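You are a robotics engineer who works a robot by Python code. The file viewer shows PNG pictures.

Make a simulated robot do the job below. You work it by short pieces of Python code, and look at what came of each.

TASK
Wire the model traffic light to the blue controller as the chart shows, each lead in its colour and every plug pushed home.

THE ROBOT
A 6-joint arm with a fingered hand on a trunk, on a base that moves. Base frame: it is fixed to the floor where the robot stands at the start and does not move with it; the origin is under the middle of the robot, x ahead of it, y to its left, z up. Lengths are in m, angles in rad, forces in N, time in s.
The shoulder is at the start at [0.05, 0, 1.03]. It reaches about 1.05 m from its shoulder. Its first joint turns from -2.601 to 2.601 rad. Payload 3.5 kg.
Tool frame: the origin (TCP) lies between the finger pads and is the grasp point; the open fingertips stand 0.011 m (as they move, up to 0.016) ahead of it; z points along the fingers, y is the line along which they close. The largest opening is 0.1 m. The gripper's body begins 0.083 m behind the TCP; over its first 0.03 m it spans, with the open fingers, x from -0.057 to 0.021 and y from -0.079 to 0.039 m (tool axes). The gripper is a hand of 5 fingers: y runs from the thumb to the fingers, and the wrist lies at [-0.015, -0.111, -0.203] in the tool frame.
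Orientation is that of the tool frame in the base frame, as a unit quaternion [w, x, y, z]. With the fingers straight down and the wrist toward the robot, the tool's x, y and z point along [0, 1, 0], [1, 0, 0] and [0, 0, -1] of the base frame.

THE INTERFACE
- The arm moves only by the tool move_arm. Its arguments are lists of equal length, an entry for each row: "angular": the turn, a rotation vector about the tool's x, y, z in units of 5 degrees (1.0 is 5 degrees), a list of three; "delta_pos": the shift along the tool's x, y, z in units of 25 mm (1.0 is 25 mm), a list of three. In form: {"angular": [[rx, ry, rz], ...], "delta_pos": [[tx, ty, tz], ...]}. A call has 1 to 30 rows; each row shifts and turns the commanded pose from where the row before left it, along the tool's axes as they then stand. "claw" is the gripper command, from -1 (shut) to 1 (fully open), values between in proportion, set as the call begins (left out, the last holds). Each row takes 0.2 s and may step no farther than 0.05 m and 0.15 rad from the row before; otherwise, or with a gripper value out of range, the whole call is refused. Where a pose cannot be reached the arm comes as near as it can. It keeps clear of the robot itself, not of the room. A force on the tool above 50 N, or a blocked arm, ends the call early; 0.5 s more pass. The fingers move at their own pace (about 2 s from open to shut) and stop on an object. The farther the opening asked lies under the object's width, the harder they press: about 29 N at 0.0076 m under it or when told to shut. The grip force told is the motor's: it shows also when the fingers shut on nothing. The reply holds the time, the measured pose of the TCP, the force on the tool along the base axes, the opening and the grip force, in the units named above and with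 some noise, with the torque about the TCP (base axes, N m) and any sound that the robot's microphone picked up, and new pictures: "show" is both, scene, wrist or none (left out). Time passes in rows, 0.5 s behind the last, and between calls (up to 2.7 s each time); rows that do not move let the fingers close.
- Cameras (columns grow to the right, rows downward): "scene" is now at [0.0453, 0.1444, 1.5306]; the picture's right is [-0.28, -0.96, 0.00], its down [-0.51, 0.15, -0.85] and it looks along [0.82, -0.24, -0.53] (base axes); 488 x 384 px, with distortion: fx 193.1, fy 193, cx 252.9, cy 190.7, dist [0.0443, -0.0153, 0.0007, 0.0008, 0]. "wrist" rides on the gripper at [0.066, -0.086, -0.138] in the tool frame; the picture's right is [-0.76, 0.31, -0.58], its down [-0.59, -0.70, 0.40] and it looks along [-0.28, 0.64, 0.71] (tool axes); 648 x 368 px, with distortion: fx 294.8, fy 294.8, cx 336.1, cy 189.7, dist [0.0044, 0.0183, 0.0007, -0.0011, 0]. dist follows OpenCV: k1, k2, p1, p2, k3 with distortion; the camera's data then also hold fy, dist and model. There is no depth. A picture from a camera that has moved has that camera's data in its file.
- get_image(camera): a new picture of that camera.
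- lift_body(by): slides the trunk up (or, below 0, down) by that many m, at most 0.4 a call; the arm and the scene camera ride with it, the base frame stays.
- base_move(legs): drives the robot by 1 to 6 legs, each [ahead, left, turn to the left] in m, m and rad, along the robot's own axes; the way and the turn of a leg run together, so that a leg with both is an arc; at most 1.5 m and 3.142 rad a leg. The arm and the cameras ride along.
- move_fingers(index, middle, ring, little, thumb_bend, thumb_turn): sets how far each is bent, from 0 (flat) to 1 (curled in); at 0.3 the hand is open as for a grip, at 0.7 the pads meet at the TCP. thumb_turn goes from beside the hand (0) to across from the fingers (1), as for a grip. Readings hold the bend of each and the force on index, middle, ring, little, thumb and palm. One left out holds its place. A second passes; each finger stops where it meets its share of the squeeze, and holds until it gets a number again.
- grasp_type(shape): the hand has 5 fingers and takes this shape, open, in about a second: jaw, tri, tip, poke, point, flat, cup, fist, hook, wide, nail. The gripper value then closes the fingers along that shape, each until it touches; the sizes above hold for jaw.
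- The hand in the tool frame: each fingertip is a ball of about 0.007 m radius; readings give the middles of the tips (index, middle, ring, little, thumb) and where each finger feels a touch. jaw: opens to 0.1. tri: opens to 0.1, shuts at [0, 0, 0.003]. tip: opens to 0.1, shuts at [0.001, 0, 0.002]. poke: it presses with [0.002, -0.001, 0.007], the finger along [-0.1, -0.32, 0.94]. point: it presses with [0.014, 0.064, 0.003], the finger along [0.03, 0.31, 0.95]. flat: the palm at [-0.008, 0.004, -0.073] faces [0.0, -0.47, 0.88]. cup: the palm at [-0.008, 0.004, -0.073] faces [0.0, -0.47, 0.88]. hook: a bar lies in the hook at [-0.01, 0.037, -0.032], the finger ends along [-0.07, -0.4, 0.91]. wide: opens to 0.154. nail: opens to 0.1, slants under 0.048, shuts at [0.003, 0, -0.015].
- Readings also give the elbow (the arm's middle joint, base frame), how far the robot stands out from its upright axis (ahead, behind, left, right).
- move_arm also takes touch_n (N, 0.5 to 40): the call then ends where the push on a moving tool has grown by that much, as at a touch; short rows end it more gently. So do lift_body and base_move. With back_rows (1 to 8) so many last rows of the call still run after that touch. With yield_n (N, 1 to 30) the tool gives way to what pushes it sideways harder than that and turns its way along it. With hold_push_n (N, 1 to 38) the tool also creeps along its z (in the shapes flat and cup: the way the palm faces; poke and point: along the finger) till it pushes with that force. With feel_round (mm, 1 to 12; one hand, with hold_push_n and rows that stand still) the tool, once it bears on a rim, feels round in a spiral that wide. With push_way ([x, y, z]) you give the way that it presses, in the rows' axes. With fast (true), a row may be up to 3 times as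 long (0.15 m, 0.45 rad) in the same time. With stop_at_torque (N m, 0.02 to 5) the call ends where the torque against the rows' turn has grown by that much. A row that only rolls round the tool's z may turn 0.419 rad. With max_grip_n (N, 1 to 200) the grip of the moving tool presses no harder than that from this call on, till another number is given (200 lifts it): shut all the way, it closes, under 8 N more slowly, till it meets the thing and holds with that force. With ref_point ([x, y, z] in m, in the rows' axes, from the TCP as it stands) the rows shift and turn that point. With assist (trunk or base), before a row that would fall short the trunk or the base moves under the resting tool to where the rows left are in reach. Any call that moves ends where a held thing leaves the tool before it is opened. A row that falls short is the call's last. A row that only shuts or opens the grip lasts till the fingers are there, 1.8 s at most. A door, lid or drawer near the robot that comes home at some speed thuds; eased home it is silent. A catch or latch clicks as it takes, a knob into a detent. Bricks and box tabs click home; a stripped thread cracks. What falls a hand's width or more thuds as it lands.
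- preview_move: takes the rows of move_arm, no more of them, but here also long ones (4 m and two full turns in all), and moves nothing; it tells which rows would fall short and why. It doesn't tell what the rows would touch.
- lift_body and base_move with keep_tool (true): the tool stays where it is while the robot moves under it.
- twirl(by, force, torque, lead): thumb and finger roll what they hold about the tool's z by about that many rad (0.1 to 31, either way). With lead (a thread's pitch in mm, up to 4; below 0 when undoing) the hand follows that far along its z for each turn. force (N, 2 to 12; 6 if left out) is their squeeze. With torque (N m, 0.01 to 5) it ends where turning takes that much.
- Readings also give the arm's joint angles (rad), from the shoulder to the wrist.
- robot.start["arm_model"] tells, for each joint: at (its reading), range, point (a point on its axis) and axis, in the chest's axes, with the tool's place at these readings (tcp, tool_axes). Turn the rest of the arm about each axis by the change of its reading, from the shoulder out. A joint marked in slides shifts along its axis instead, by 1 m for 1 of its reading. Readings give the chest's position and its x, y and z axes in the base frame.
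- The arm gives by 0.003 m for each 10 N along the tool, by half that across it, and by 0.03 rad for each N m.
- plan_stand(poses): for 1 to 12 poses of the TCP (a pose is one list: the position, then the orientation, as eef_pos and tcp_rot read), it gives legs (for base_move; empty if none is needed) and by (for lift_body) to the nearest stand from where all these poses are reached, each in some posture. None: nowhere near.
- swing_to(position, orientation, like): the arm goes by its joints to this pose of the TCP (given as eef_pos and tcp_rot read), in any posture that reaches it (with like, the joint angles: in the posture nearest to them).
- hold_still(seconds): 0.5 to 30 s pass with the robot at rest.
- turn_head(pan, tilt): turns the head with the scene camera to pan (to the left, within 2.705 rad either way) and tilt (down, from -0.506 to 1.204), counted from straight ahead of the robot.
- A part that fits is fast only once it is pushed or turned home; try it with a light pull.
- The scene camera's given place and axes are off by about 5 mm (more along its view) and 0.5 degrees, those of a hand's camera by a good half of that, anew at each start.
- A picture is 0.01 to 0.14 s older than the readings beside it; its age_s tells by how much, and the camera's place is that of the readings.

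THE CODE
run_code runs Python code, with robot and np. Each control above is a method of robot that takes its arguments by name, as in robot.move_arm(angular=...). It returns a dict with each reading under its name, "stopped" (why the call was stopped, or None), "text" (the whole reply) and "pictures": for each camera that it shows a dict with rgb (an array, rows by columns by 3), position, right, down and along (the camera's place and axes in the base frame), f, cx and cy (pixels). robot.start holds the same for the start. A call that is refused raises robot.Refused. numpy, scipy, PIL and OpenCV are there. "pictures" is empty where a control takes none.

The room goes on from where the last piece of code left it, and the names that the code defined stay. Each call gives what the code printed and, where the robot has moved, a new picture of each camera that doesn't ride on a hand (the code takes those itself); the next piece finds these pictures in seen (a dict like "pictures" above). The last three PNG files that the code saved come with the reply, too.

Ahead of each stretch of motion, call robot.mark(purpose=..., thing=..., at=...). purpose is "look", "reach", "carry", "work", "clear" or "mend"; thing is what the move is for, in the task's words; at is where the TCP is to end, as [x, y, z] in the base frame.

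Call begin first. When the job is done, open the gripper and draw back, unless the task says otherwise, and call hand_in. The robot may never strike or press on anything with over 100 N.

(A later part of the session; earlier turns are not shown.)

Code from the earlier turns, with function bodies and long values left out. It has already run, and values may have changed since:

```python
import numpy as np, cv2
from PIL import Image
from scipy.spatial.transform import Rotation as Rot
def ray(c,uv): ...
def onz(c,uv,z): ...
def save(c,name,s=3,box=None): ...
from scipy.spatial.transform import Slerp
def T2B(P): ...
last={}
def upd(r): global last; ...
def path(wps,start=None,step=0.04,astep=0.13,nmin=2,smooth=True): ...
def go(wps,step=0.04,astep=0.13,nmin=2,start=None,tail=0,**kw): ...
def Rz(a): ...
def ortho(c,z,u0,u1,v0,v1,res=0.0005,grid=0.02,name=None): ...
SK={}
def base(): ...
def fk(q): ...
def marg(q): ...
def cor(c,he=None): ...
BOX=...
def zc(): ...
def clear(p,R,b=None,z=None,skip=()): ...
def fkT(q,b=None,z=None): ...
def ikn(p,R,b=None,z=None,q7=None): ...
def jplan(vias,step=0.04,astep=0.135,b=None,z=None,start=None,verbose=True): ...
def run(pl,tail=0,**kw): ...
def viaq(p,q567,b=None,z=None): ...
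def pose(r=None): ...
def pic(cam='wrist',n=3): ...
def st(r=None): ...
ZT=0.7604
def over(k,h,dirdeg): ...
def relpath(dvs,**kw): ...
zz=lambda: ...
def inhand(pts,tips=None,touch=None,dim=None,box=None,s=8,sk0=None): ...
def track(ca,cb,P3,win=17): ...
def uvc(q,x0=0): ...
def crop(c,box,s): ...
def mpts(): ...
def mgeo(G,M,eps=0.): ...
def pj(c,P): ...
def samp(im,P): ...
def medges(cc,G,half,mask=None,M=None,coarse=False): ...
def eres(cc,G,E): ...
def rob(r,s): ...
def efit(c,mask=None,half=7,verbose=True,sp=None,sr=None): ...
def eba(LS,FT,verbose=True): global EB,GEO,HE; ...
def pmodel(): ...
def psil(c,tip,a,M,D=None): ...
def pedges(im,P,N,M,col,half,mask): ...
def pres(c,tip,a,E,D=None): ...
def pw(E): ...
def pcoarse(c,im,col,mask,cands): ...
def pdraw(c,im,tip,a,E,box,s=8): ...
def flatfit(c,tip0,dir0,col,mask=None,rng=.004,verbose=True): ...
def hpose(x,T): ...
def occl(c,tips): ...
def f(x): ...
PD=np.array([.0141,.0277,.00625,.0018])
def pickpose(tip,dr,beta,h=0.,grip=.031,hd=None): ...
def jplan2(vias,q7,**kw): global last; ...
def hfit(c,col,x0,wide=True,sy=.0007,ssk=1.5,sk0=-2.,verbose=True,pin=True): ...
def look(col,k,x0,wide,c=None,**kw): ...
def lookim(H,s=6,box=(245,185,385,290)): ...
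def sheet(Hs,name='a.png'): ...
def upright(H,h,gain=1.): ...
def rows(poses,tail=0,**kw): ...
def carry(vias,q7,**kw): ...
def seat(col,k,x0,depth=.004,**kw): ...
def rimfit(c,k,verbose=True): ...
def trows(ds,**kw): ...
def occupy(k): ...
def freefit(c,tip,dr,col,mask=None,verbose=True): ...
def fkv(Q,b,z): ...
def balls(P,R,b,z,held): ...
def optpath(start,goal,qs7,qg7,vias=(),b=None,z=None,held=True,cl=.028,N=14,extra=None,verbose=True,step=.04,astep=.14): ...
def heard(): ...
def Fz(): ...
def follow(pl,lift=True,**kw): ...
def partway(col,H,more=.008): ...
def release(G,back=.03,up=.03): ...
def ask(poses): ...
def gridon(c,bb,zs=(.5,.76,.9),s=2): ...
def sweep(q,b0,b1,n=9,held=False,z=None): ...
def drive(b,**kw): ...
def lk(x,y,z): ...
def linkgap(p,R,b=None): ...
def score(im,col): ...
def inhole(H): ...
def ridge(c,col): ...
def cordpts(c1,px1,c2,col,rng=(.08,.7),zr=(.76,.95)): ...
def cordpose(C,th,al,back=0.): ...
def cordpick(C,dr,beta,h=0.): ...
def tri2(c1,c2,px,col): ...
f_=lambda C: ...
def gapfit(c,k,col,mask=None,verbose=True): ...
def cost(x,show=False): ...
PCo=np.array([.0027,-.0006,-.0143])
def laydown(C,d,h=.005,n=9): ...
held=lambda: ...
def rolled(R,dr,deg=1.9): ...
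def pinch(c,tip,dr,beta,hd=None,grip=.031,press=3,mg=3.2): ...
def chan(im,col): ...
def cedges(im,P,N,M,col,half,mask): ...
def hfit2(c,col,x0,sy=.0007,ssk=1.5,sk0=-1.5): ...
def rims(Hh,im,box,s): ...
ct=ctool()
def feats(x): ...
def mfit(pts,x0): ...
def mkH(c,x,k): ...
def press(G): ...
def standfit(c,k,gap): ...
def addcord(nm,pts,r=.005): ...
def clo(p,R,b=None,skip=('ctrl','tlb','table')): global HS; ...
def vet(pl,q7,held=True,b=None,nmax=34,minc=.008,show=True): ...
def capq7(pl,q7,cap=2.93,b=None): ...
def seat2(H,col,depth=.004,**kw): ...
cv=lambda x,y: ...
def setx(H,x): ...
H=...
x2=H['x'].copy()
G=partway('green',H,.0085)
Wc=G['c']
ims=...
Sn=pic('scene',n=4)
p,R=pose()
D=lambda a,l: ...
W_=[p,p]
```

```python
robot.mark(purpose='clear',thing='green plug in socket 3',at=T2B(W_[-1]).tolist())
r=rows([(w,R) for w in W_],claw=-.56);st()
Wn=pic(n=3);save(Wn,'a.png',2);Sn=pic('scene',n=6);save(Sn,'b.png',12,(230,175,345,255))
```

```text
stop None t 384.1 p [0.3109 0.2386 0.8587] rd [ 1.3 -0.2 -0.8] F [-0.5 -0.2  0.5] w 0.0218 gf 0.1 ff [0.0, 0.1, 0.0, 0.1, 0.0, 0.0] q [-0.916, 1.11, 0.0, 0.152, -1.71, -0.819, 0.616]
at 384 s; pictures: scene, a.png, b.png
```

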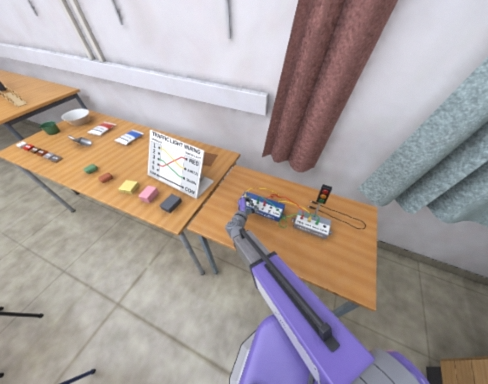

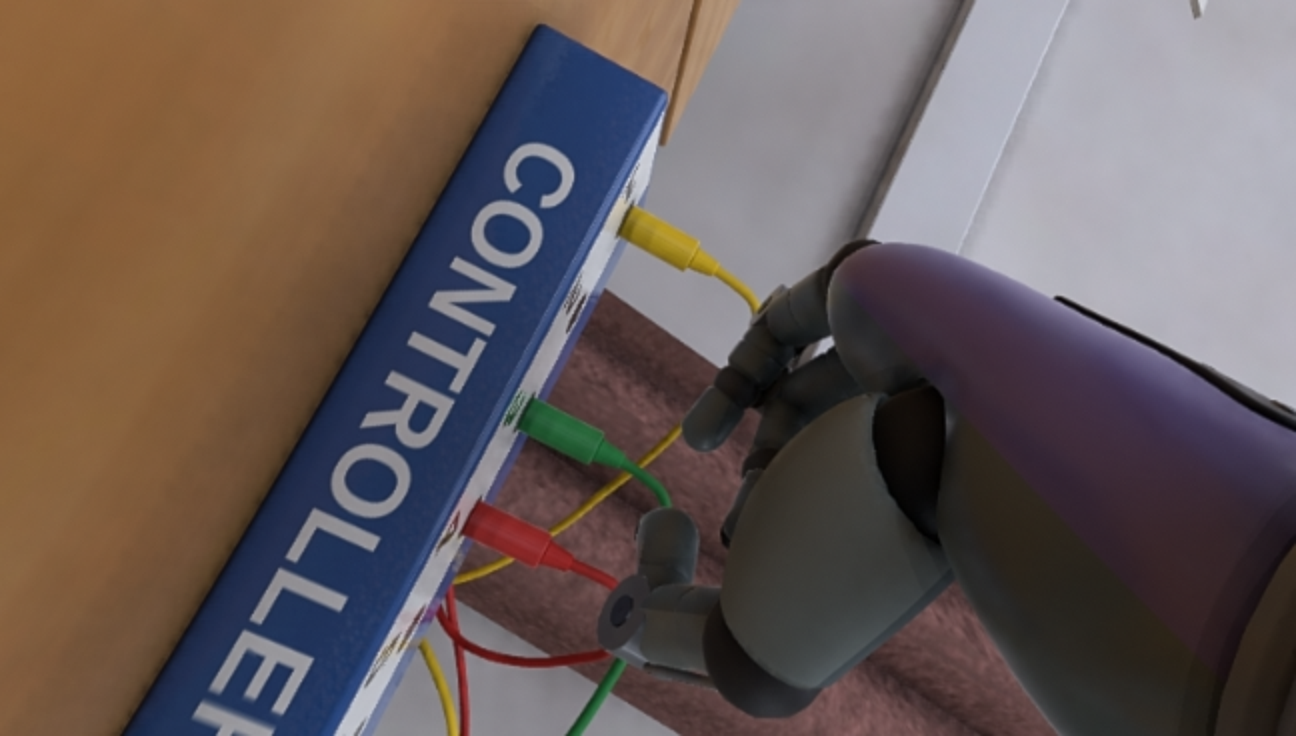

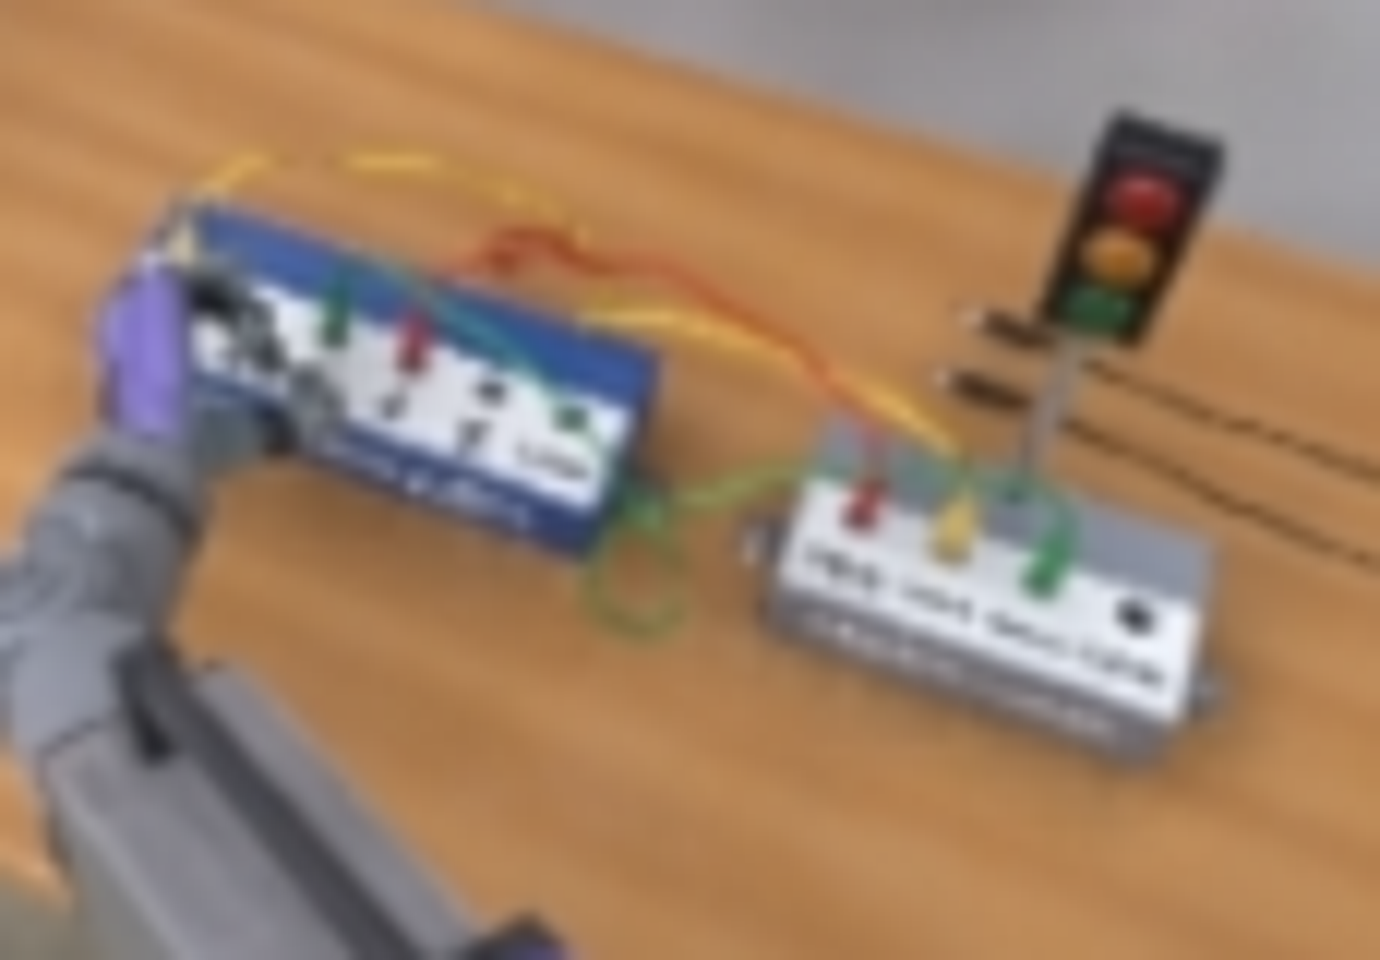

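```python
for k_ in [k for k in BOX if k.startswith('gG_')]: BOX.pop(k_)
Wq=efit(Wn);cp=cordpts(Wq,[(322,239),(333,250),(308,334),(298,348),(286,365)],Sn,'green',zr=(.77,.92))
addcord('gG_',[(.6423,.278,.84),(.638,.276,.868),(.61,.265,.884),(.56,.25,.865),(.51,.235,.825)])
addcord('g3_',[(.3074,.282,.84),(.312,.28,.868),(.34,.27,.884),(.39,.257,.868),(.45,.24,.83)]);BOX['gloop']=([.45,.2,.76],[.52,.25,.83])
b0=base()
for z in(1.209,1.05,1.0,.96,.92):
    print('z',z)
    for nm,(p,R) in dict(kA=pickpose([.571+.09,.41,.767],176,23.5),COMt=over('COMt',.016,118),COMt2=over('COMt',-.012,118),COMt3=over('COMt',-.012,132),COM=over('COM',-.009,55),drag=pickpose([.94,.4,.767],176,12)).items():
        q=ikn(p,R,b0,z);print('   ',nm,q.round(2),round(marg(q),2),clear(p,R,b0,z,skip=('table','ctrl','tlb'))[:2])
```

```text
efit n 173 inl 0.95 med 0.13 tcp shift [-0.2  0.9 -1.4] rot [-1.2  0.2  0.8]
[322 239] [[0.31, 0.281, 0.854]]
[333 250] [[0.313, 0.273, 0.863]]
[308 334] [[0.343, 0.195, 0.856], [0.371, 0.277, 0.873]]
[298 348] [[0.351, 0.2, 0.856], [0.381, 0.274, 0.87], [0.396, 0.312, 0.878]]
[286 365] [[0.361, 0.204, 0.855], [0.393, 0.273, 0.868]]
z 1.209
    kA [ 0.04  1.15  0.    0.2   0.62 -0.54 -0.27] 0.49 [(0.025, 'head', 'cam'), (0.03, 'pole', 'cam')]
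    COMt [ 0.22  1.09  0.    0.1   1.4  -1.28  2.98] 0.03 [(0.014, 'gG_1', 'mid'), (0.016, 'gG_0', 'idx')]
    COMt2 [ 0.22  1.04  0.    0.12  1.41 -1.27  2.93] 0.07 [(0.014, 'gG_0', 'ring'), (0.014, 'gG_1', 'ring')]
    COMt3 [ 0.23  1.08  0.    0.16  1.29 -1.5   2.92] 0.08 [(0.019, 'plugGRN', 'idx'), (0.02, 'gG_0', 'ring')]
    COM [-0.68  1.05  0.    0.12 -1.82 -0.62  0.77] 0.39 [(-0.02, 'g3_3', 'palm'), (-0.013, 'g3_2', 'palm')]
    drag [ 0.42  1.2   0.    0.24  0.58 -0.71 -0.63] 0.48 [(0.18, 'curt2', 'idx'), (0.265, 'gG_0', 'cam')]
z 1.05
    kA [ 0.04  1.38  0.    0.15  0.46 -0.74 -0.07] 0.72 [(0.025, 'head', 'cam'), (0.03, 'pole', 'cam')]
    COMt [ 0.22  1.35  0.    0.05  1.33 -1.33 -3.03] -0.03 [(0.014, 'gG_1', 'mid'), (0.016, 'gG_0', 'idx')]
    COMt2 [ 0.22  1.3   0.    0.06  1.34 -1.32 -3.09] -0.08 [(0.014, 'gG_0', 'ring'), (0.014, 'gG_1', 'ring')]
    COMt3 [ 0.23  1.33  0.    0.1   1.28 -1.57 -3.13] -0.13 [(0.019, 'plugGRN', 'idx'), (0.02, 'gG_0', 'ring')]
    COM [-0.68  1.31  0.    0.06 -1.45 -0.6   0.32] 0.3 [(-0.02, 'g3_3', 'palm'), (-0.013, 'g3_2', 'palm')]
    drag [ 0.42  1.42  0.    0.19  0.48 -0.9  -0.47] 0.69 [(0.18, 'curt2', 'idx'), (0.265, 'gG_0', 'cam')]
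z 1.0
    kA [ 0.04  1.46  0.    0.14  0.42 -0.82 -0.02] 0.71 [(0.025, 'head', 'cam'), (0.03, 'pole', 'cam')]
    COMt [ 0.22  1.45  0.    0.04  1.31 -1.35 -2.94] 0.06 [(0.014, 'gG_1', 'mid'), (0.016, 'gG_0', 'idx')]
    COMt2 [ 0.22  1.4   0.    0.05  1.32 -1.34 -2.99] 0.01 [(0.014, 'gG_0', 'ring'), (0.014, 'gG_1', 'ring')]
    COMt3 [ 0.23  1.41  0.    0.09  1.28 -1.59 -3.05] -0.05 [(0.019, 'plugGRN', 'idx'), (0.02, 'gG_0', 'ring')]
    COM [-0.68  1.4   0.    0.05 -1.32 -0.62  0.16] 0.24 [(-0.02, 'g3_3', 'palm'), (-0.013, 'g3_2', 'palm')]
    drag [ 0.42  1.49  0.    0.19  0.45 -0.97 -0.43] 0.71 [(0.18, 'curt2', 'idx'), (0.265, 'gG_0', 'cam')]
z 0.96
    kA [ 0.04  1.53  0.    0.14  0.4  -0.87  0.01] 0.69 [(0.025, 'head', 'cam'), (0.03, 'pole', 'cam')]
    COMt [ 0.22  1.53  0.    0.04  1.29 -1.37 -2.87] 0.14 [(0.014, 'gG_1', 'mid'), (0.016, 'gG_0', 'idx')]
    COMt2 [ 0.22  1.47  0.    0.04  1.3  -1.36 -2.92] 0.08 [(0.014, 'gG_0', 'ring'), (0.014, 'gG_1', 'ring')]
    COMt3 [ 0.23  1.48  0.    0.09  1.28 -1.61 -2.98] 0.02 [(0.019, 'plugGRN', 'idx'), (0.02, 'gG_0', 'ring')]
    COM [-0.68  1.48  0.    0.04 -1.22 -0.64  0.04] 0.22 [(-0.02, 'g3_3', 'palm'), (-0.013, 'g3_2', 'palm')]
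    drag [ 0.42  1.55  0.    0.19  0.44 -1.02 -0.4 ] 0.72 [(0.18, 'curt2', 'idx'), (0.265, 'gG_0', 'cam')]
z 0.92
    kA [ 0.04  1.59  0.    0.14  0.38 -0.93  0.05] 0.69 [(0.025, 'head', 'cam'), (0.03, 'pole', 'cam')]
    COMt [ 0.22  1.6   0.    0.04  1.28 -1.4  -2.79] 0.19 [(0.014, 'gG_1', 'mid'), (0.016, 'gG_0', 'idx')]
    COMt2 [ 0.22  1.55  0.    0.04  1.29 -1.38 -2.84] 0.16 [(0.014, 'gG_0', 'ring'), (0.014, 'gG_1', 'ring')]
    COMt3 [ 0.23  1.55  0.    0.09  1.29 -1.63 -2.91] 0.09 [(0.019, 'plugGRN', 'idx'), (0.02, 'gG_0', 'ring')]
    COM [-0.68  1.55  0.    0.04 -1.13 -0.67 -0.08] 0.21 [(-0.02, 'g3_3', 'palm'), (-0.013, 'g3_2', 'palm')]
    drag [ 0.42  1.61  0.    0.19  0.42 -1.07 -0.37] 0.72 [(0.18, 'curt2', 'idx'), (0.265, 'gG_0', 'cam')]
at 384 s; pictures: none, as the robot has not moved
```

```python
for k_ in [k for k in BOX if k.startswith('g3_')]: BOX.pop(k_)
addcord('g3_',[(.3074,.282,.84),(.312,.278,.868),(.34,.277,.882),(.393,.273,.868),(.45,.25,.83)])
ZL=.89
def dragpose(u,v,h,be=12,hd=178): return pickpose(np.array([u,v,0])+.031*(Rz(hd)@[1.,0,0]),hd,be,h)
pD,RD_=dragpose(.848,.397,.07);qM=ikn(pD,RD_,b0,ZL);pm0=fkT(qM,b0);print(qM.round(2),pm0[0])
for z in np.linspace(1.209,ZL,5): print(clear(*fkT(qM,b0,z),b0,z)[:2])
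via=viaq(np.array([.52,.16,1.04]),(-.7,-.9,.15))
pl1=optpath(pose(),pm0,last['joint angles'][6],qM[6],vias=[via],held=False,cl=.045,verbose=2,step=.045);ok=vet(pl1,last['joint angles'][6],False,nmax=28,minc=.03)
```

```text
[ 0.24  1.77  0.    0.16  0.31 -1.17 -0.17] [0.8477 0.3976 1.142 ]
[(0.181, 'curt2', 'idx'), (0.223, 'head', 'thumb')]
[(0.181, 'curt2', 'idx'), (0.196, 'head', 'thumb')]
[(0.166, 'head', 'cam'), (0.181, 'curt2', 'idx')]
[(0.143, 'head', 'cam'), (0.15, 'table', 'thumb')]
[(0.071, 'table', 'thumb'), (0.135, 'tlb', 'thumb')]
opt rows 18 margin 0.06 clear [('table', 0.051, 1), ('ctrl', 0.047, 0), ('head', 0.047, 11), ('plug4', 0.058, 0), ('plug1', 0.048, 0), ('y1_0', 0.044, 0), ('y1_1', 0.047, 0), ('r4_0', 0.057, 0), ('plug3', 0.041, 0), ('g3_0', 0.034, 0), ('g3_1', 0.035, 0), ('g3_2', 0.046, 0), ('g3_3', 0.048, 4)]
   [0.311 0.239 0.859] [ 0.08  0.07 -0.99] [0.3  0.02 0.93] [-0.92  1.11  0.15 -1.7  -0.82  0.61]
   [0.342 0.215 0.87 ] [-0.08  0.15 -0.99] [ 0.34 -0.01  0.92] [-0.91  1.07  0.11 -1.87 -0.85  0.9 ]
   [0.401 0.211 0.904] [-0.29  0.2  -0.94] [ 0.39 -0.02  0.95] [-0.85  1.07  0.06 -1.94 -0.88  1.17]
   [0.452 0.225 0.958] [-0.42  0.16 -0.89] [0.42 0.01 1.03] [-0.78  1.21  0.03 -1.65 -0.86  1.05]
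   [0.499 0.244 1.013] [-0.52  0.1  -0.85] [0.44 0.05 1.12] [-0.68  1.4   0.01 -1.26 -0.89  0.78]
   [0.56  0.267 1.065] [-0.64  0.05 -0.77] [0.5  0.1  1.21] [-0.52  1.58  0.01 -0.87 -0.96  0.52]
   [0.635 0.294 1.102] [-0.77  0.02 -0.64] [0.6  0.15 1.28] [-0.31  1.71  0.02 -0.51 -1.    0.29]
   [0.713 0.327 1.123] [-0.88  0.01 -0.48] [0.7  0.2  1.31] [-0.08  1.77  0.06 -0.18 -1.04  0.09]
   [0.79  0.367 1.135] [-0.95  0.   -0.31] [0.82 0.25 1.33] [ 0.12  1.78  0.11  0.12 -1.11 -0.08]
   [0.848 0.398 1.142] [-0.98 -0.   -0.17] [0.9  0.28 1.34] [ 0.24  1.77  0.16  0.31 -1.17 -0.17]
vet True rows 18 margin 0.06 jump 0.19 bad []
at 384 s; pictures: none, as the robot has not moved
```

```python
vs=[viaq(np.array([.37,.205,.94]),(-1.35,-.88,.48)),viaq(np.array([.60,.24,1.11]),(-.5,-1.0,.15)),(pm0[0],pm0[1],qM[6])]
pl1=jplan(vs,step=.045,astep=.135);assert vet(pl1,last['joint angles'][6],False,nmax=22,minc=.03)
robot.mark(purpose='reach',thing='loop of the black lead',at=T2B(pD-[0,0,.07]).tolist())
r=run(pl1,claw=-.63);st()
if not r['stopped']:
    Wt=pic(n=3);save(Wt,'a.png',2)
    r=upd(robot.lift_body(by=ZL-zc()));st();print(zc(),base())
    Wn=pic(n=3);save(Wn,'b.png',2);Sn=pic('scene',n=5);save(Sn,'c.png',7,(220,130,420,270))
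```

```text
rows 18 margin -0.106 min|q6| 0.82 zmin 0.859 clear [(0.034, 'g3_0', 'idx', 0), (0.035, 'g3_1', 'idx', 0), (0.041, 'plug3', 'idx', 0), (0.044, 'g3_2', 'idx', 1), (0.044, 'y1_0', 'idx', 0)]
  vias q [[-0.92, 1.11, 0.15, -1.7, -0.82, 0.61], [-0.9, 1.27, 0.07, -1.35, -0.88, 0.48], [-0.4, 1.74, -0.02, -0.5, -1.0, 0.15], [0.24, 1.77, 0.16, 0.31, -1.17, -0.17]]
vet False rows 18 margin -0.106 jump 0.15 bad []
Traceback (most recent call last):
  File "code216", line 2, in <module>
    pl1=jplan(vs,step=.045,astep=.135);assert vet(pl1,last['joint angles'][6],False,nmax=22,minc=.03)
                                              ~~~^^^^^^^^^^^^^^^^^^^^^^^^^^^^^^^^^^^^^^^^^^^^^^^^^^^^
AssertionError
at 384 s; pictures: none, as the robot has not moved
```

```python
def vq(q,b=None,z=None):
    p,R=fkT(np.array(q,float),b,z);return (p,R,q[6])
vs=[vq([-.9,1.27,0,.08,-1.35,-.88,.48]),vq([-.42,1.76,0,.03,-.5,-1.,.15]),(pm0[0],pm0[1],qM[6])]
pl1=jplan(vs,step=.045,astep=.135);assert vet(pl1,last['joint angles'][6],False,nmax=22,minc=.03)
robot.mark(purpose='reach',thing='loop of the black lead',at=T2B(pD-[0,0,.07]).tolist())
r=run(pl1,claw=-.63);st()
if not r['stopped']:
    Wt=pic(n=3);save(Wt,'a.png',2)
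    r=upd(robot.lift_body(by=ZL-zc()));st();print(zc(),base())
    Wn=pic(n=3);save(Wn,'b.png',2);Sn=pic('scene',n=5);save(Sn,'c.png',7,(220,110,420,250))
```

```text
rows 18 margin 0.151 min|q6| 0.82 zmin 0.859 clear [(0.034, 'g3_0', 'idx', 0), (0.035, 'g3_1', 'idx', 0), (0.041, 'plug3', 'idx', 0), (0.044, 'g3_2', 'idx', 1), (0.044, 'y1_0', 'idx', 0)]
  vias q [[-0.92, 1.11, 0.15, -1.7, -0.82, 0.61], [-0.9, 1.27, 0.08, -1.35, -0.88, 0.48], [-0.42, 1.76, 0.03, -0.5, -1.0, 0.15], [0.24, 1.77, 0.16, 0.31, -1.17, -0.17]]
vet True rows 18 margin 0.151 jump 0.16 bad []
stop None t 388.9 p [0.8479 0.3966 1.1433] rd [-0.3 -0.7 -1.3] F [ 0.4 -0.4  1.2] w 0.0173 gf 0.0 ff [0.0, 0.0, 0.0, 0.0, 0.0, 0.0] q [0.239, 1.777, 0.0, 0.159, 0.307, -1.171, -0.164]
stop None t 393.2 p [0.8466 0.3956 0.8241] rd [ 0.4  0.6 -1.5] F [ 0.6 -0.2 -0.3] w 0.0173 gf 0.1 ff [0.0, 0.0, 0.0, 0.0, 0.0, 0.0] q [0.239, 1.772, 0.0, 0.159, 0.307, -1.166, -0.166]
0.8915 [ 0.7513 -0.376  90.2409]
at 393 s; pictures: scene, a.png, b.png, c.png
```

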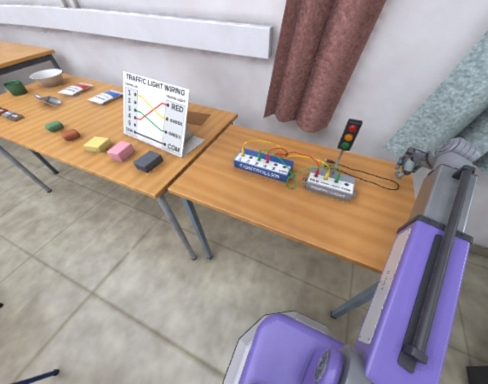

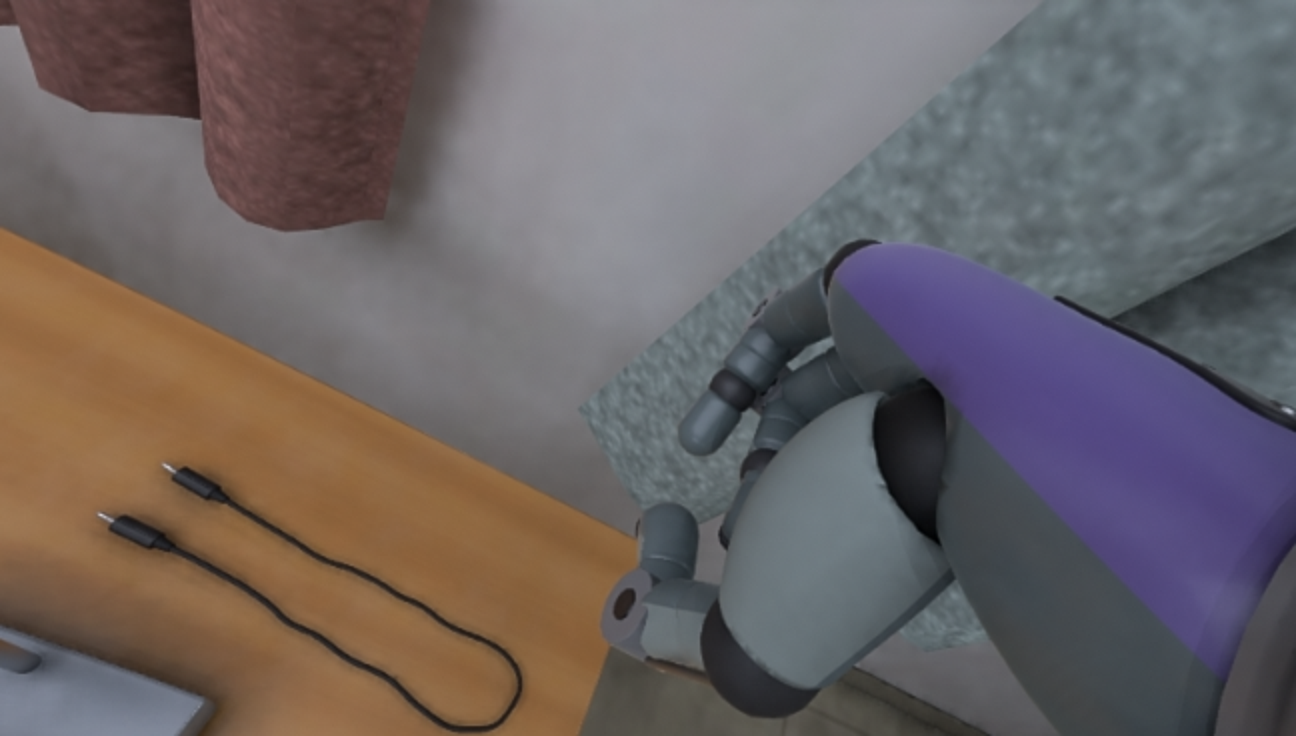

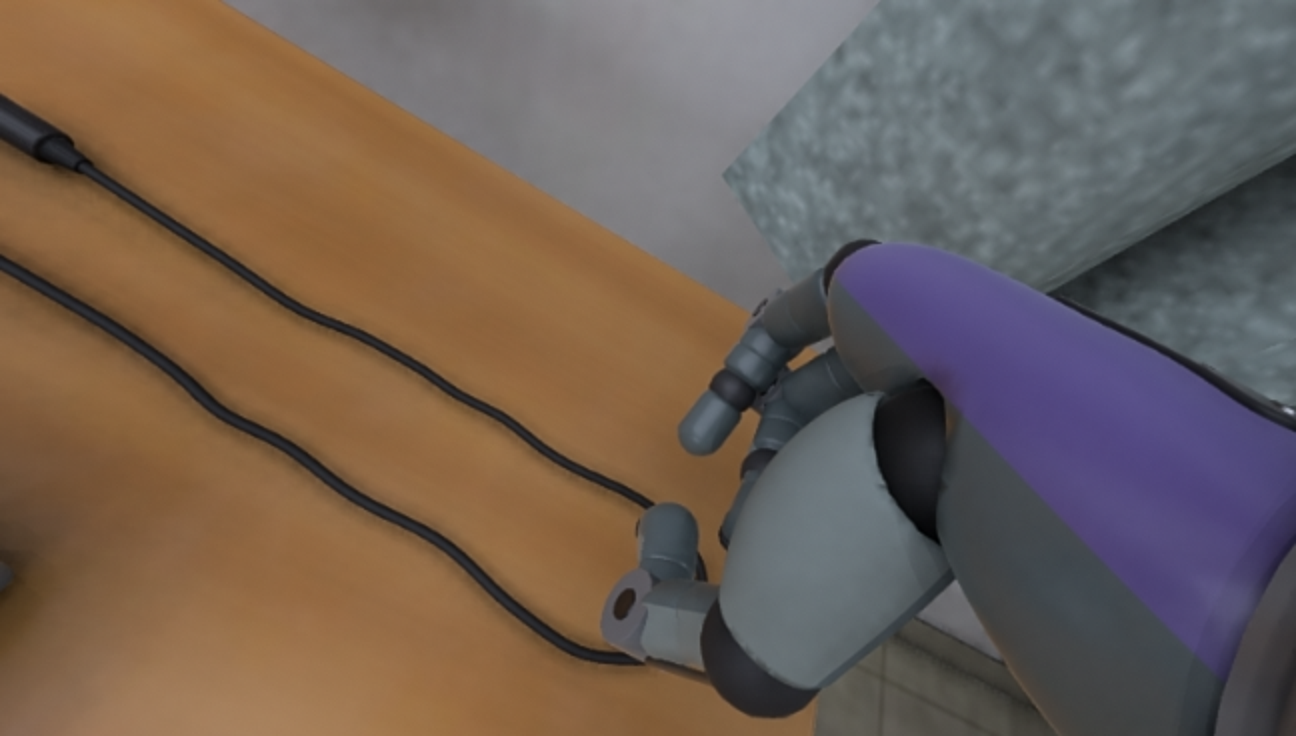

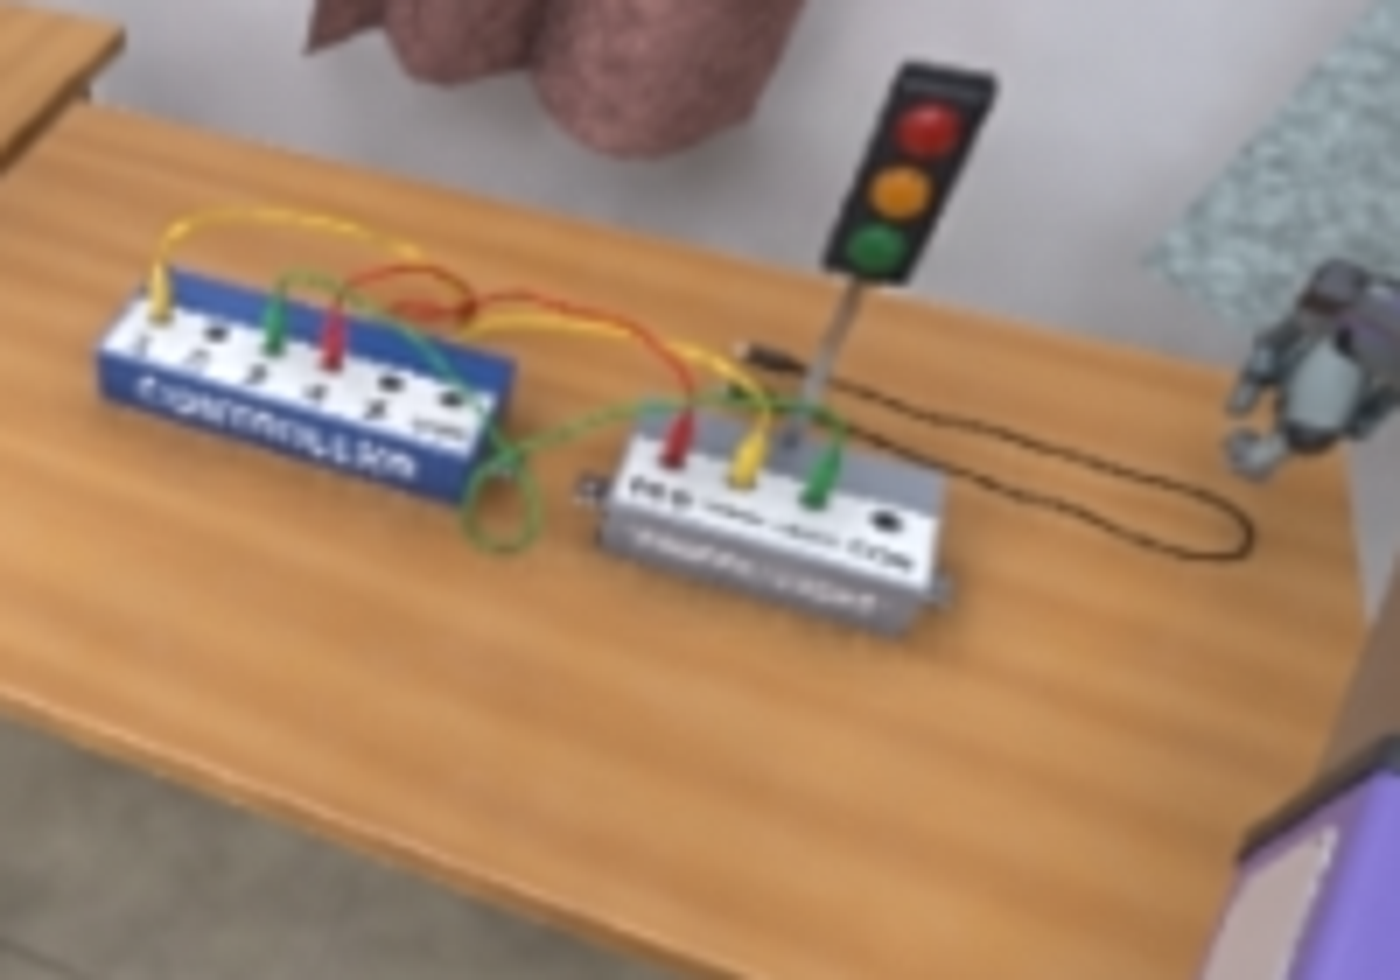

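```python
a=ortho(cor(Wt),ZT+.0023,.54,.99,.33,.5,res=.0004,grid=.02);b_=ortho(cor(Wn),ZT+.0023,.54,.99,.33,.5,res=.0004,grid=.02)
Image.fromarray(np.vstack([a,b_])).save('a.png')
for t0_ in([.571,.408,.767],[.576,.449,.767]): flatfit(cor(Wt),t0_,176,'black',None,.006)
print(Wt['rgb'][262:268,60:80].mean((0,1)),Wn['tips'][[0,4]])
```

```text
flat tip [0.5708 0.4057 0.7666] dir 175.7 n [44  9  6 13  3] mean res [-0.02, 0.03, 0.2, 0.54, 0.83]
flat tip [0.5762 0.45   0.7666] dir 173.1 n [44  8  6 13  3] mean res [0.02, 0.01, 0.09, 0.49, 0.4]
[49.2333 45.975  47.6   ] [[ 0.0037  0.0163 -0.014 ]
 [ 0.0038 -0.0172 -0.0148]]
at 393 s; pictures: a.png
```

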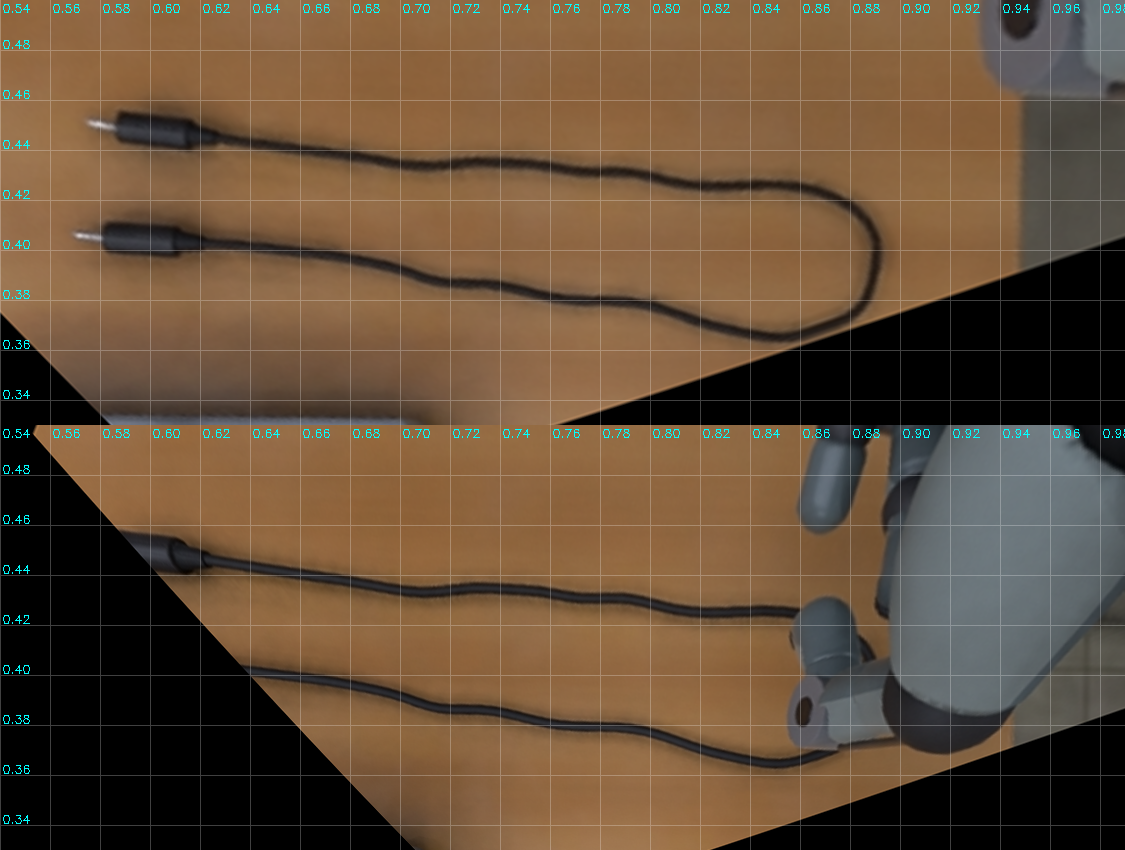

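```python
p0,R0=cor(Wn)['pose'];pe,Re=dragpose(.858,.396,0);Re2=rolled(Re,178,1.);pe=pe+Re@PCo-Re2@PCo;Re=Re2
robot.mark(purpose='reach',thing='loop of the black lead',at=T2B(pe).tolist())
go([(pe+[0,0,.02],Re),(pe+[0,0,.004],Re)],step=.022,astep=.1)
rows([(pe+[0,0,z_],Re) for z_ in(.004,.002,.0005,-.001,-.0025)],touch_n=2);st()
p,R=pose();print(p-pe,(p+R@PCo).round(4))
if abs(p[2]-pe[2])<.003:
    dl=[(.006,0,0),(.016,.001,0),(.02,.002,0),(.02,.003,0),(.02,.003,0),(.016,.002,0),(.012,.001,-.003),(.010,.001,-.003),(.006,.001,0)]
    robot.mark(purpose='work',thing='slide the black lead out from behind the light',at=T2B(p+np.sum(dl,0)).tolist())
    relpath(dl);st()
Wn=pic(n=2);save(Wn,'a.png',2);Sn=pic('scene',n=4);save(Sn,'b.png',7,(290,110,450,230))
```

```text
stop stopped in row 4: the force on the tool changed by as much as was aske t 396.0 p [0.8587 0.397  0.7526] rd [-0.1 -1.3  1.3] F [-0.6 -1.1  0.9] w 0.0178 gf 0.1 ff [0.0, 0.0, 0.1, 0.0, 0.0, 0.1] q [0.258, 1.66, 0.0, 0.148, 0.347, -1.054, -0.23]
    ["stopped in row 4: the force on the tool changed by as much as was asked; the commanded pose now lies on the row's line, as far along as the tool got"]
[ 0.001   0.0002 -0.0011] [0.859  0.3962 0.7671]
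stop None t 398.2 p [0.9844 0.4115 0.7482] rd [ 0.2  0.6 -0.7] F [-0.3 -0.6  0.4] w 0.0172 gf 0.0 ff [0.1, 0.0, 0.0, 0.1, 0.1, 0.0] q [0.433, 1.642, 0.0, 0.204, 0.452, -1.107, -0.419]
at 398 s; pictures: scene, a.png, b.png
```

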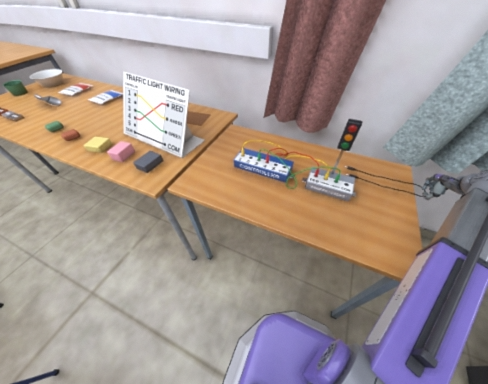

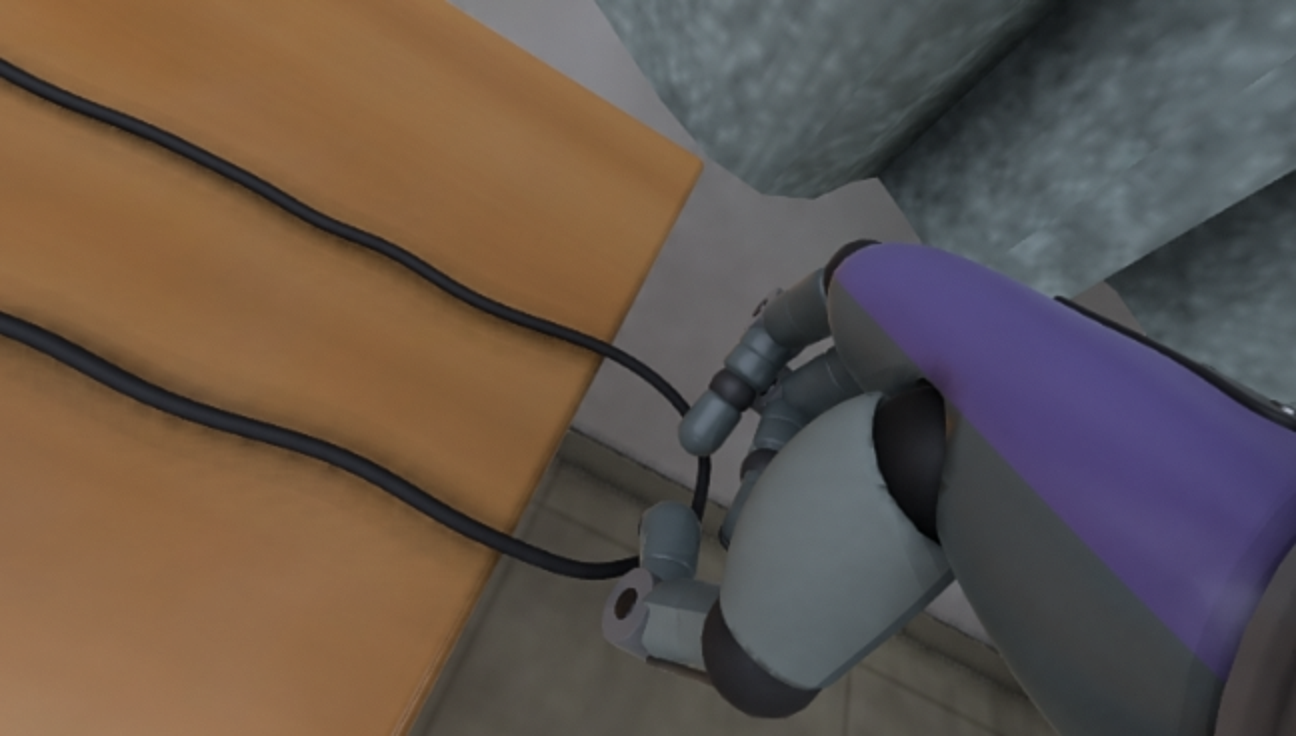

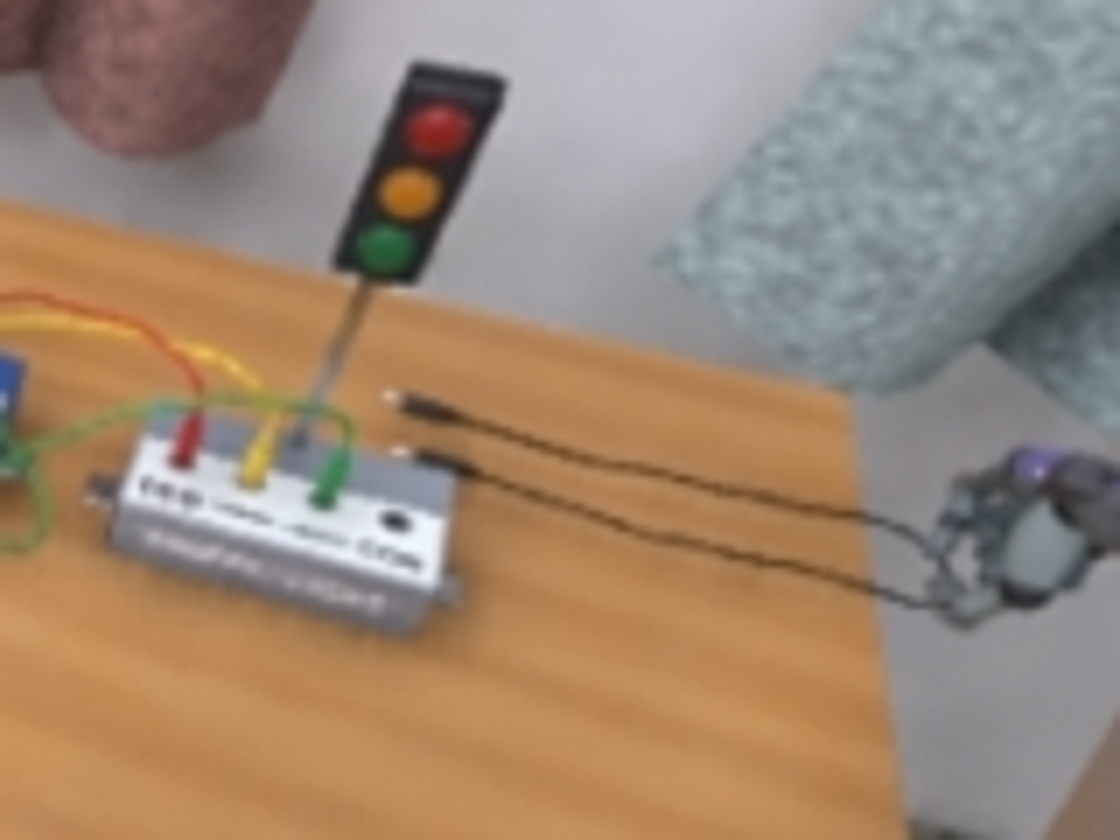

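```python
z_=ZT+PD[2];cs=lambda x,y:(290+x/7-.5,110+y/7-.5)
for nm,a,b_ in(('A',cs(393,452),cs(478,475)),('B',cs(386,396),cs(466,418))):
    a=onz(Sn,a,z_);b_=onz(Sn,b_,z_);print(nm,a,np.degrees(np.arctan2(*(a-b_)[1::-1])))
print('check sockets',[(onz(Sn,cs(*q),.8052)-SK[k_]).round(4) for q,k_ in(((395,521),'COMt'),)])
for u_ in(.655,.665):
  for hd in(178,186):
    p,R=pickpose([u_,.404,z_],178,23.5,0,hd=hd);print(u_,hd,ikn(p,R).round(2),clo(p,R,skip=('table',))[:4])
```

```text
A [0.6834 0.3909 0.7666] 178.47637045498027
B [0.6736 0.4445 0.7666] 176.990396116515
check sockets [array([-0.0004,  0.0079,  0.    ])]
0.655 178 [ 0.04  1.64  0.    0.14  0.39 -0.99  0.03] [(0.011, 'tlb', 'thumb'), (0.023, 'head', 'cam'), (0.027, 'pole', 'cam'), (0.033, 'gG_1', 'cam')]
0.655 186 [ 0.06  1.64  0.    0.15  0.49 -1.06 -0.14] [(0.013, 'tlb', 'thumb'), (0.033, 'head', 'cam'), (0.04, 'pole', 'cam'), (0.041, 'gG_1', 'cam')]
0.665 178 [ 0.06  1.64  0.    0.14  0.4  -0.99  0.01] [(0.011, 'tlb', 'thumb'), (0.031, 'head', 'cam'), (0.037, 'pole', 'cam'), (0.039, 'gG_1', 'cam')]
0.665 186 [ 0.08  1.64  0.    0.15  0.5  -1.06 -0.16] [(0.013, 'tlb', 'thumb'), (0.041, 'head', 'cam'), (0.049, 'gG_1', 'cam'), (0.05, 'pole', 'cam')]
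at 398 s; pictures: none, as the robot has not moved
```

```python
pP,RP=pickpose([.69,.392,z_],178,23.5,.065);p,R=pose()
pl1=path([(p+[-.008,0,.022],R),(p+[-.05,-.002,.055],Slerp([0,1],Rot.from_matrix([R,RP]))(.15).as_matrix()),(pP,RP)],step=.035)
print(clear(pP,RP)[:4]);assert vet(pl1,last['joint angles'][6],False,nmax=14,minc=.02)
robot.mark(purpose='reach',thing='near plug of the black lead',at=T2B(pP-[0,0,.065]).tolist())
r=run(pl1,claw=-.58);st()
Wn=pic(n=4);save(Wn,'a.png',2);ortho(cor(Wn),z_,.62,.86,.31,.49,res=.0003,grid=.02,name='b.png');
```

```text
[(0.03, 'tlb', 'thumb'), (0.045, 'head', 'cam'), (0.065, 'pole', 'cam'), (0.066, 'table', 'thumb')]
vet True rows 10 margin 0.628 jump 0.05 bad []
stop None t 400.6 p [0.717  0.3916 0.819 ] rd [0.1 0.2 0.3] F [-0.4  0.3  0.3] w 0.0205 gf 0.1 ff [0.1, 0.0, 0.0, 0.0, 0.0, 0.1] q [0.094, 1.747, 0.0, 0.136, 0.403, -1.115, 0.019]
at 401 s; pictures: scene, a.png, b.png
```

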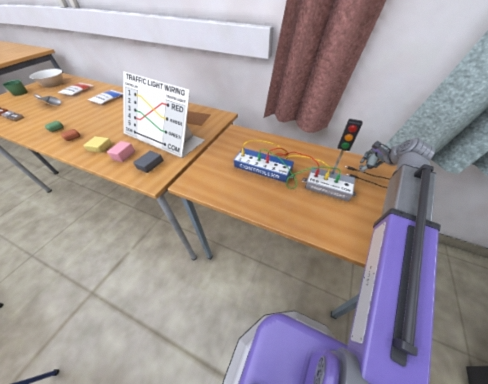

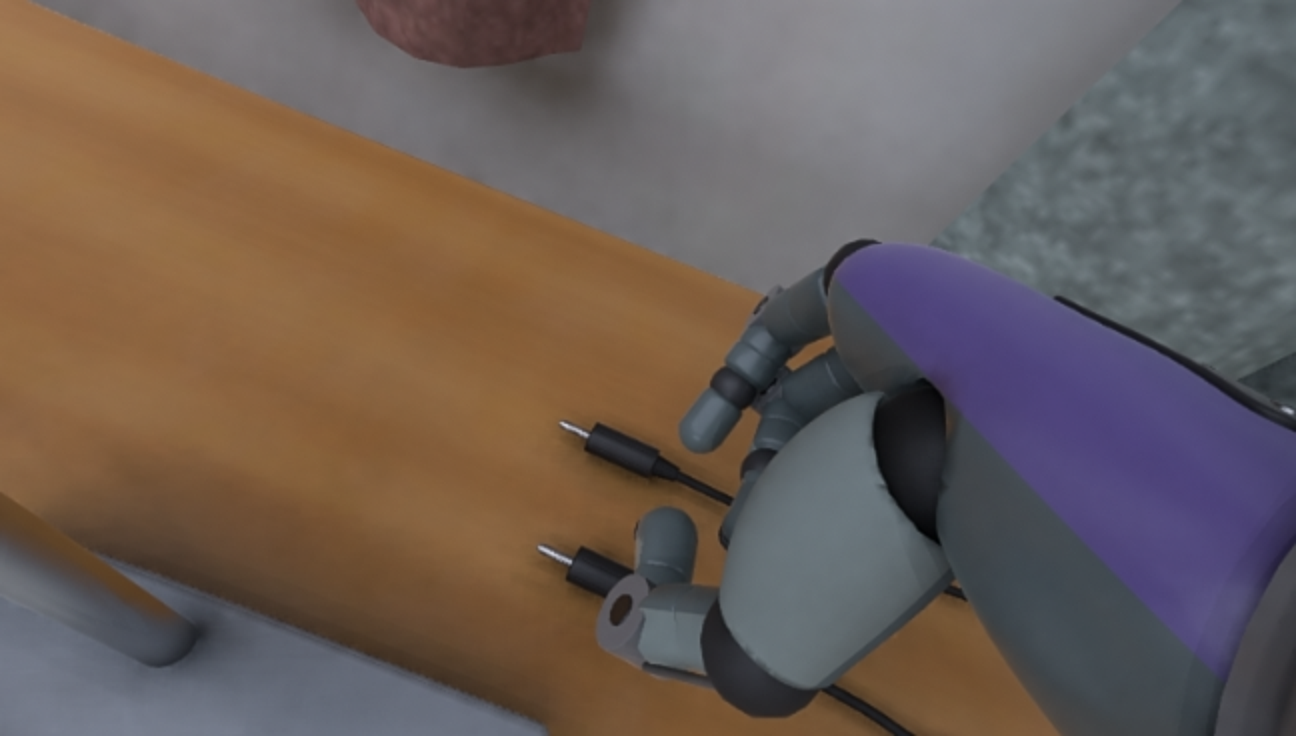

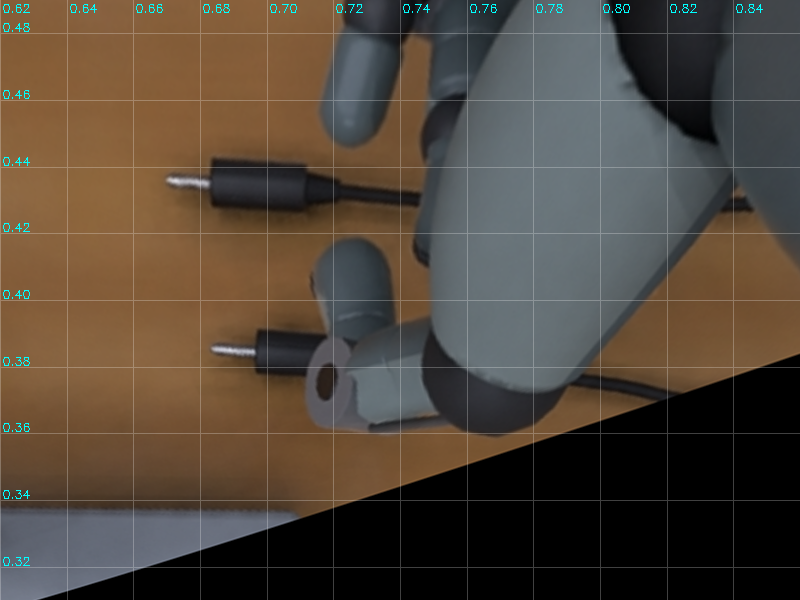

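```python
Wq=cor(Wn);tB,dB,E=flatfit(Wq,[.669,.436,z_],176,'black',occl(Wq,Wq['tips']),.003)
m=occl(Wq,Wq['tips']);cv2.circle(m,(312,304),18,1,-1);tA,dA,E=flatfit(Wq,[.683,.385,z_],177,'black',m,.002)
print('corner',onz(Wq,(272.5,364),.8052),'rear edge',onz(Wq,(150,312),.8052),onz(Wq,(60,280),.8052),'pole foot',onz(Wq,(85,319),.8052))
for x_ in(.009,.011,.013):
    o,d=ray(ct,(310.5,303));X=o+d*(x_-o[0])/d[0];o2,d2_=ray(ct,(317,287));o3,d3_=ray(ct,(301,325));X2=o2+d2_*(x_-o2[0])/d2_[0];X3=o3+d3_*(x_-o3[0])/d3_[0];print(X.round(4),X2.round(4),X3.round(4))
print(Wn['tips'][4]);save(Wn,'a.png',9,(240,240,400,368))
```

```text
flat tip [0.6697 0.4363 0.7666] dir 175.9 n [44 10  3  7  3] mean res [-0.01, -0.04, -0.28, 0.96, 0.66]
flat tip [0.6828 0.3858 0.7666] dir 175.3 n [25 10  0  6  2] mean res [-0.01, -0.04, None, 1.17, 0.9]
corner [0.7081 0.3306 0.8052] rear edge [0.6442 0.3328 0.8052] [0.5996 0.3327 0.8052] pole foot [0.6215 0.3219 0.8052]
[ 0.009  -0.0394 -0.0168] [ 0.009  -0.0317 -0.0172] [ 0.009  -0.049  -0.0157]
[ 0.011  -0.0409 -0.0209] [ 0.011  -0.0336 -0.0213] [ 0.011  -0.0502 -0.0199]
[ 0.013  -0.0425 -0.025 ] [ 0.013  -0.0354 -0.0254] [ 0.013  -0.0515 -0.0241]
[ 0.0026 -0.0187 -0.0152]
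at 401 s; pictures: a.png
```

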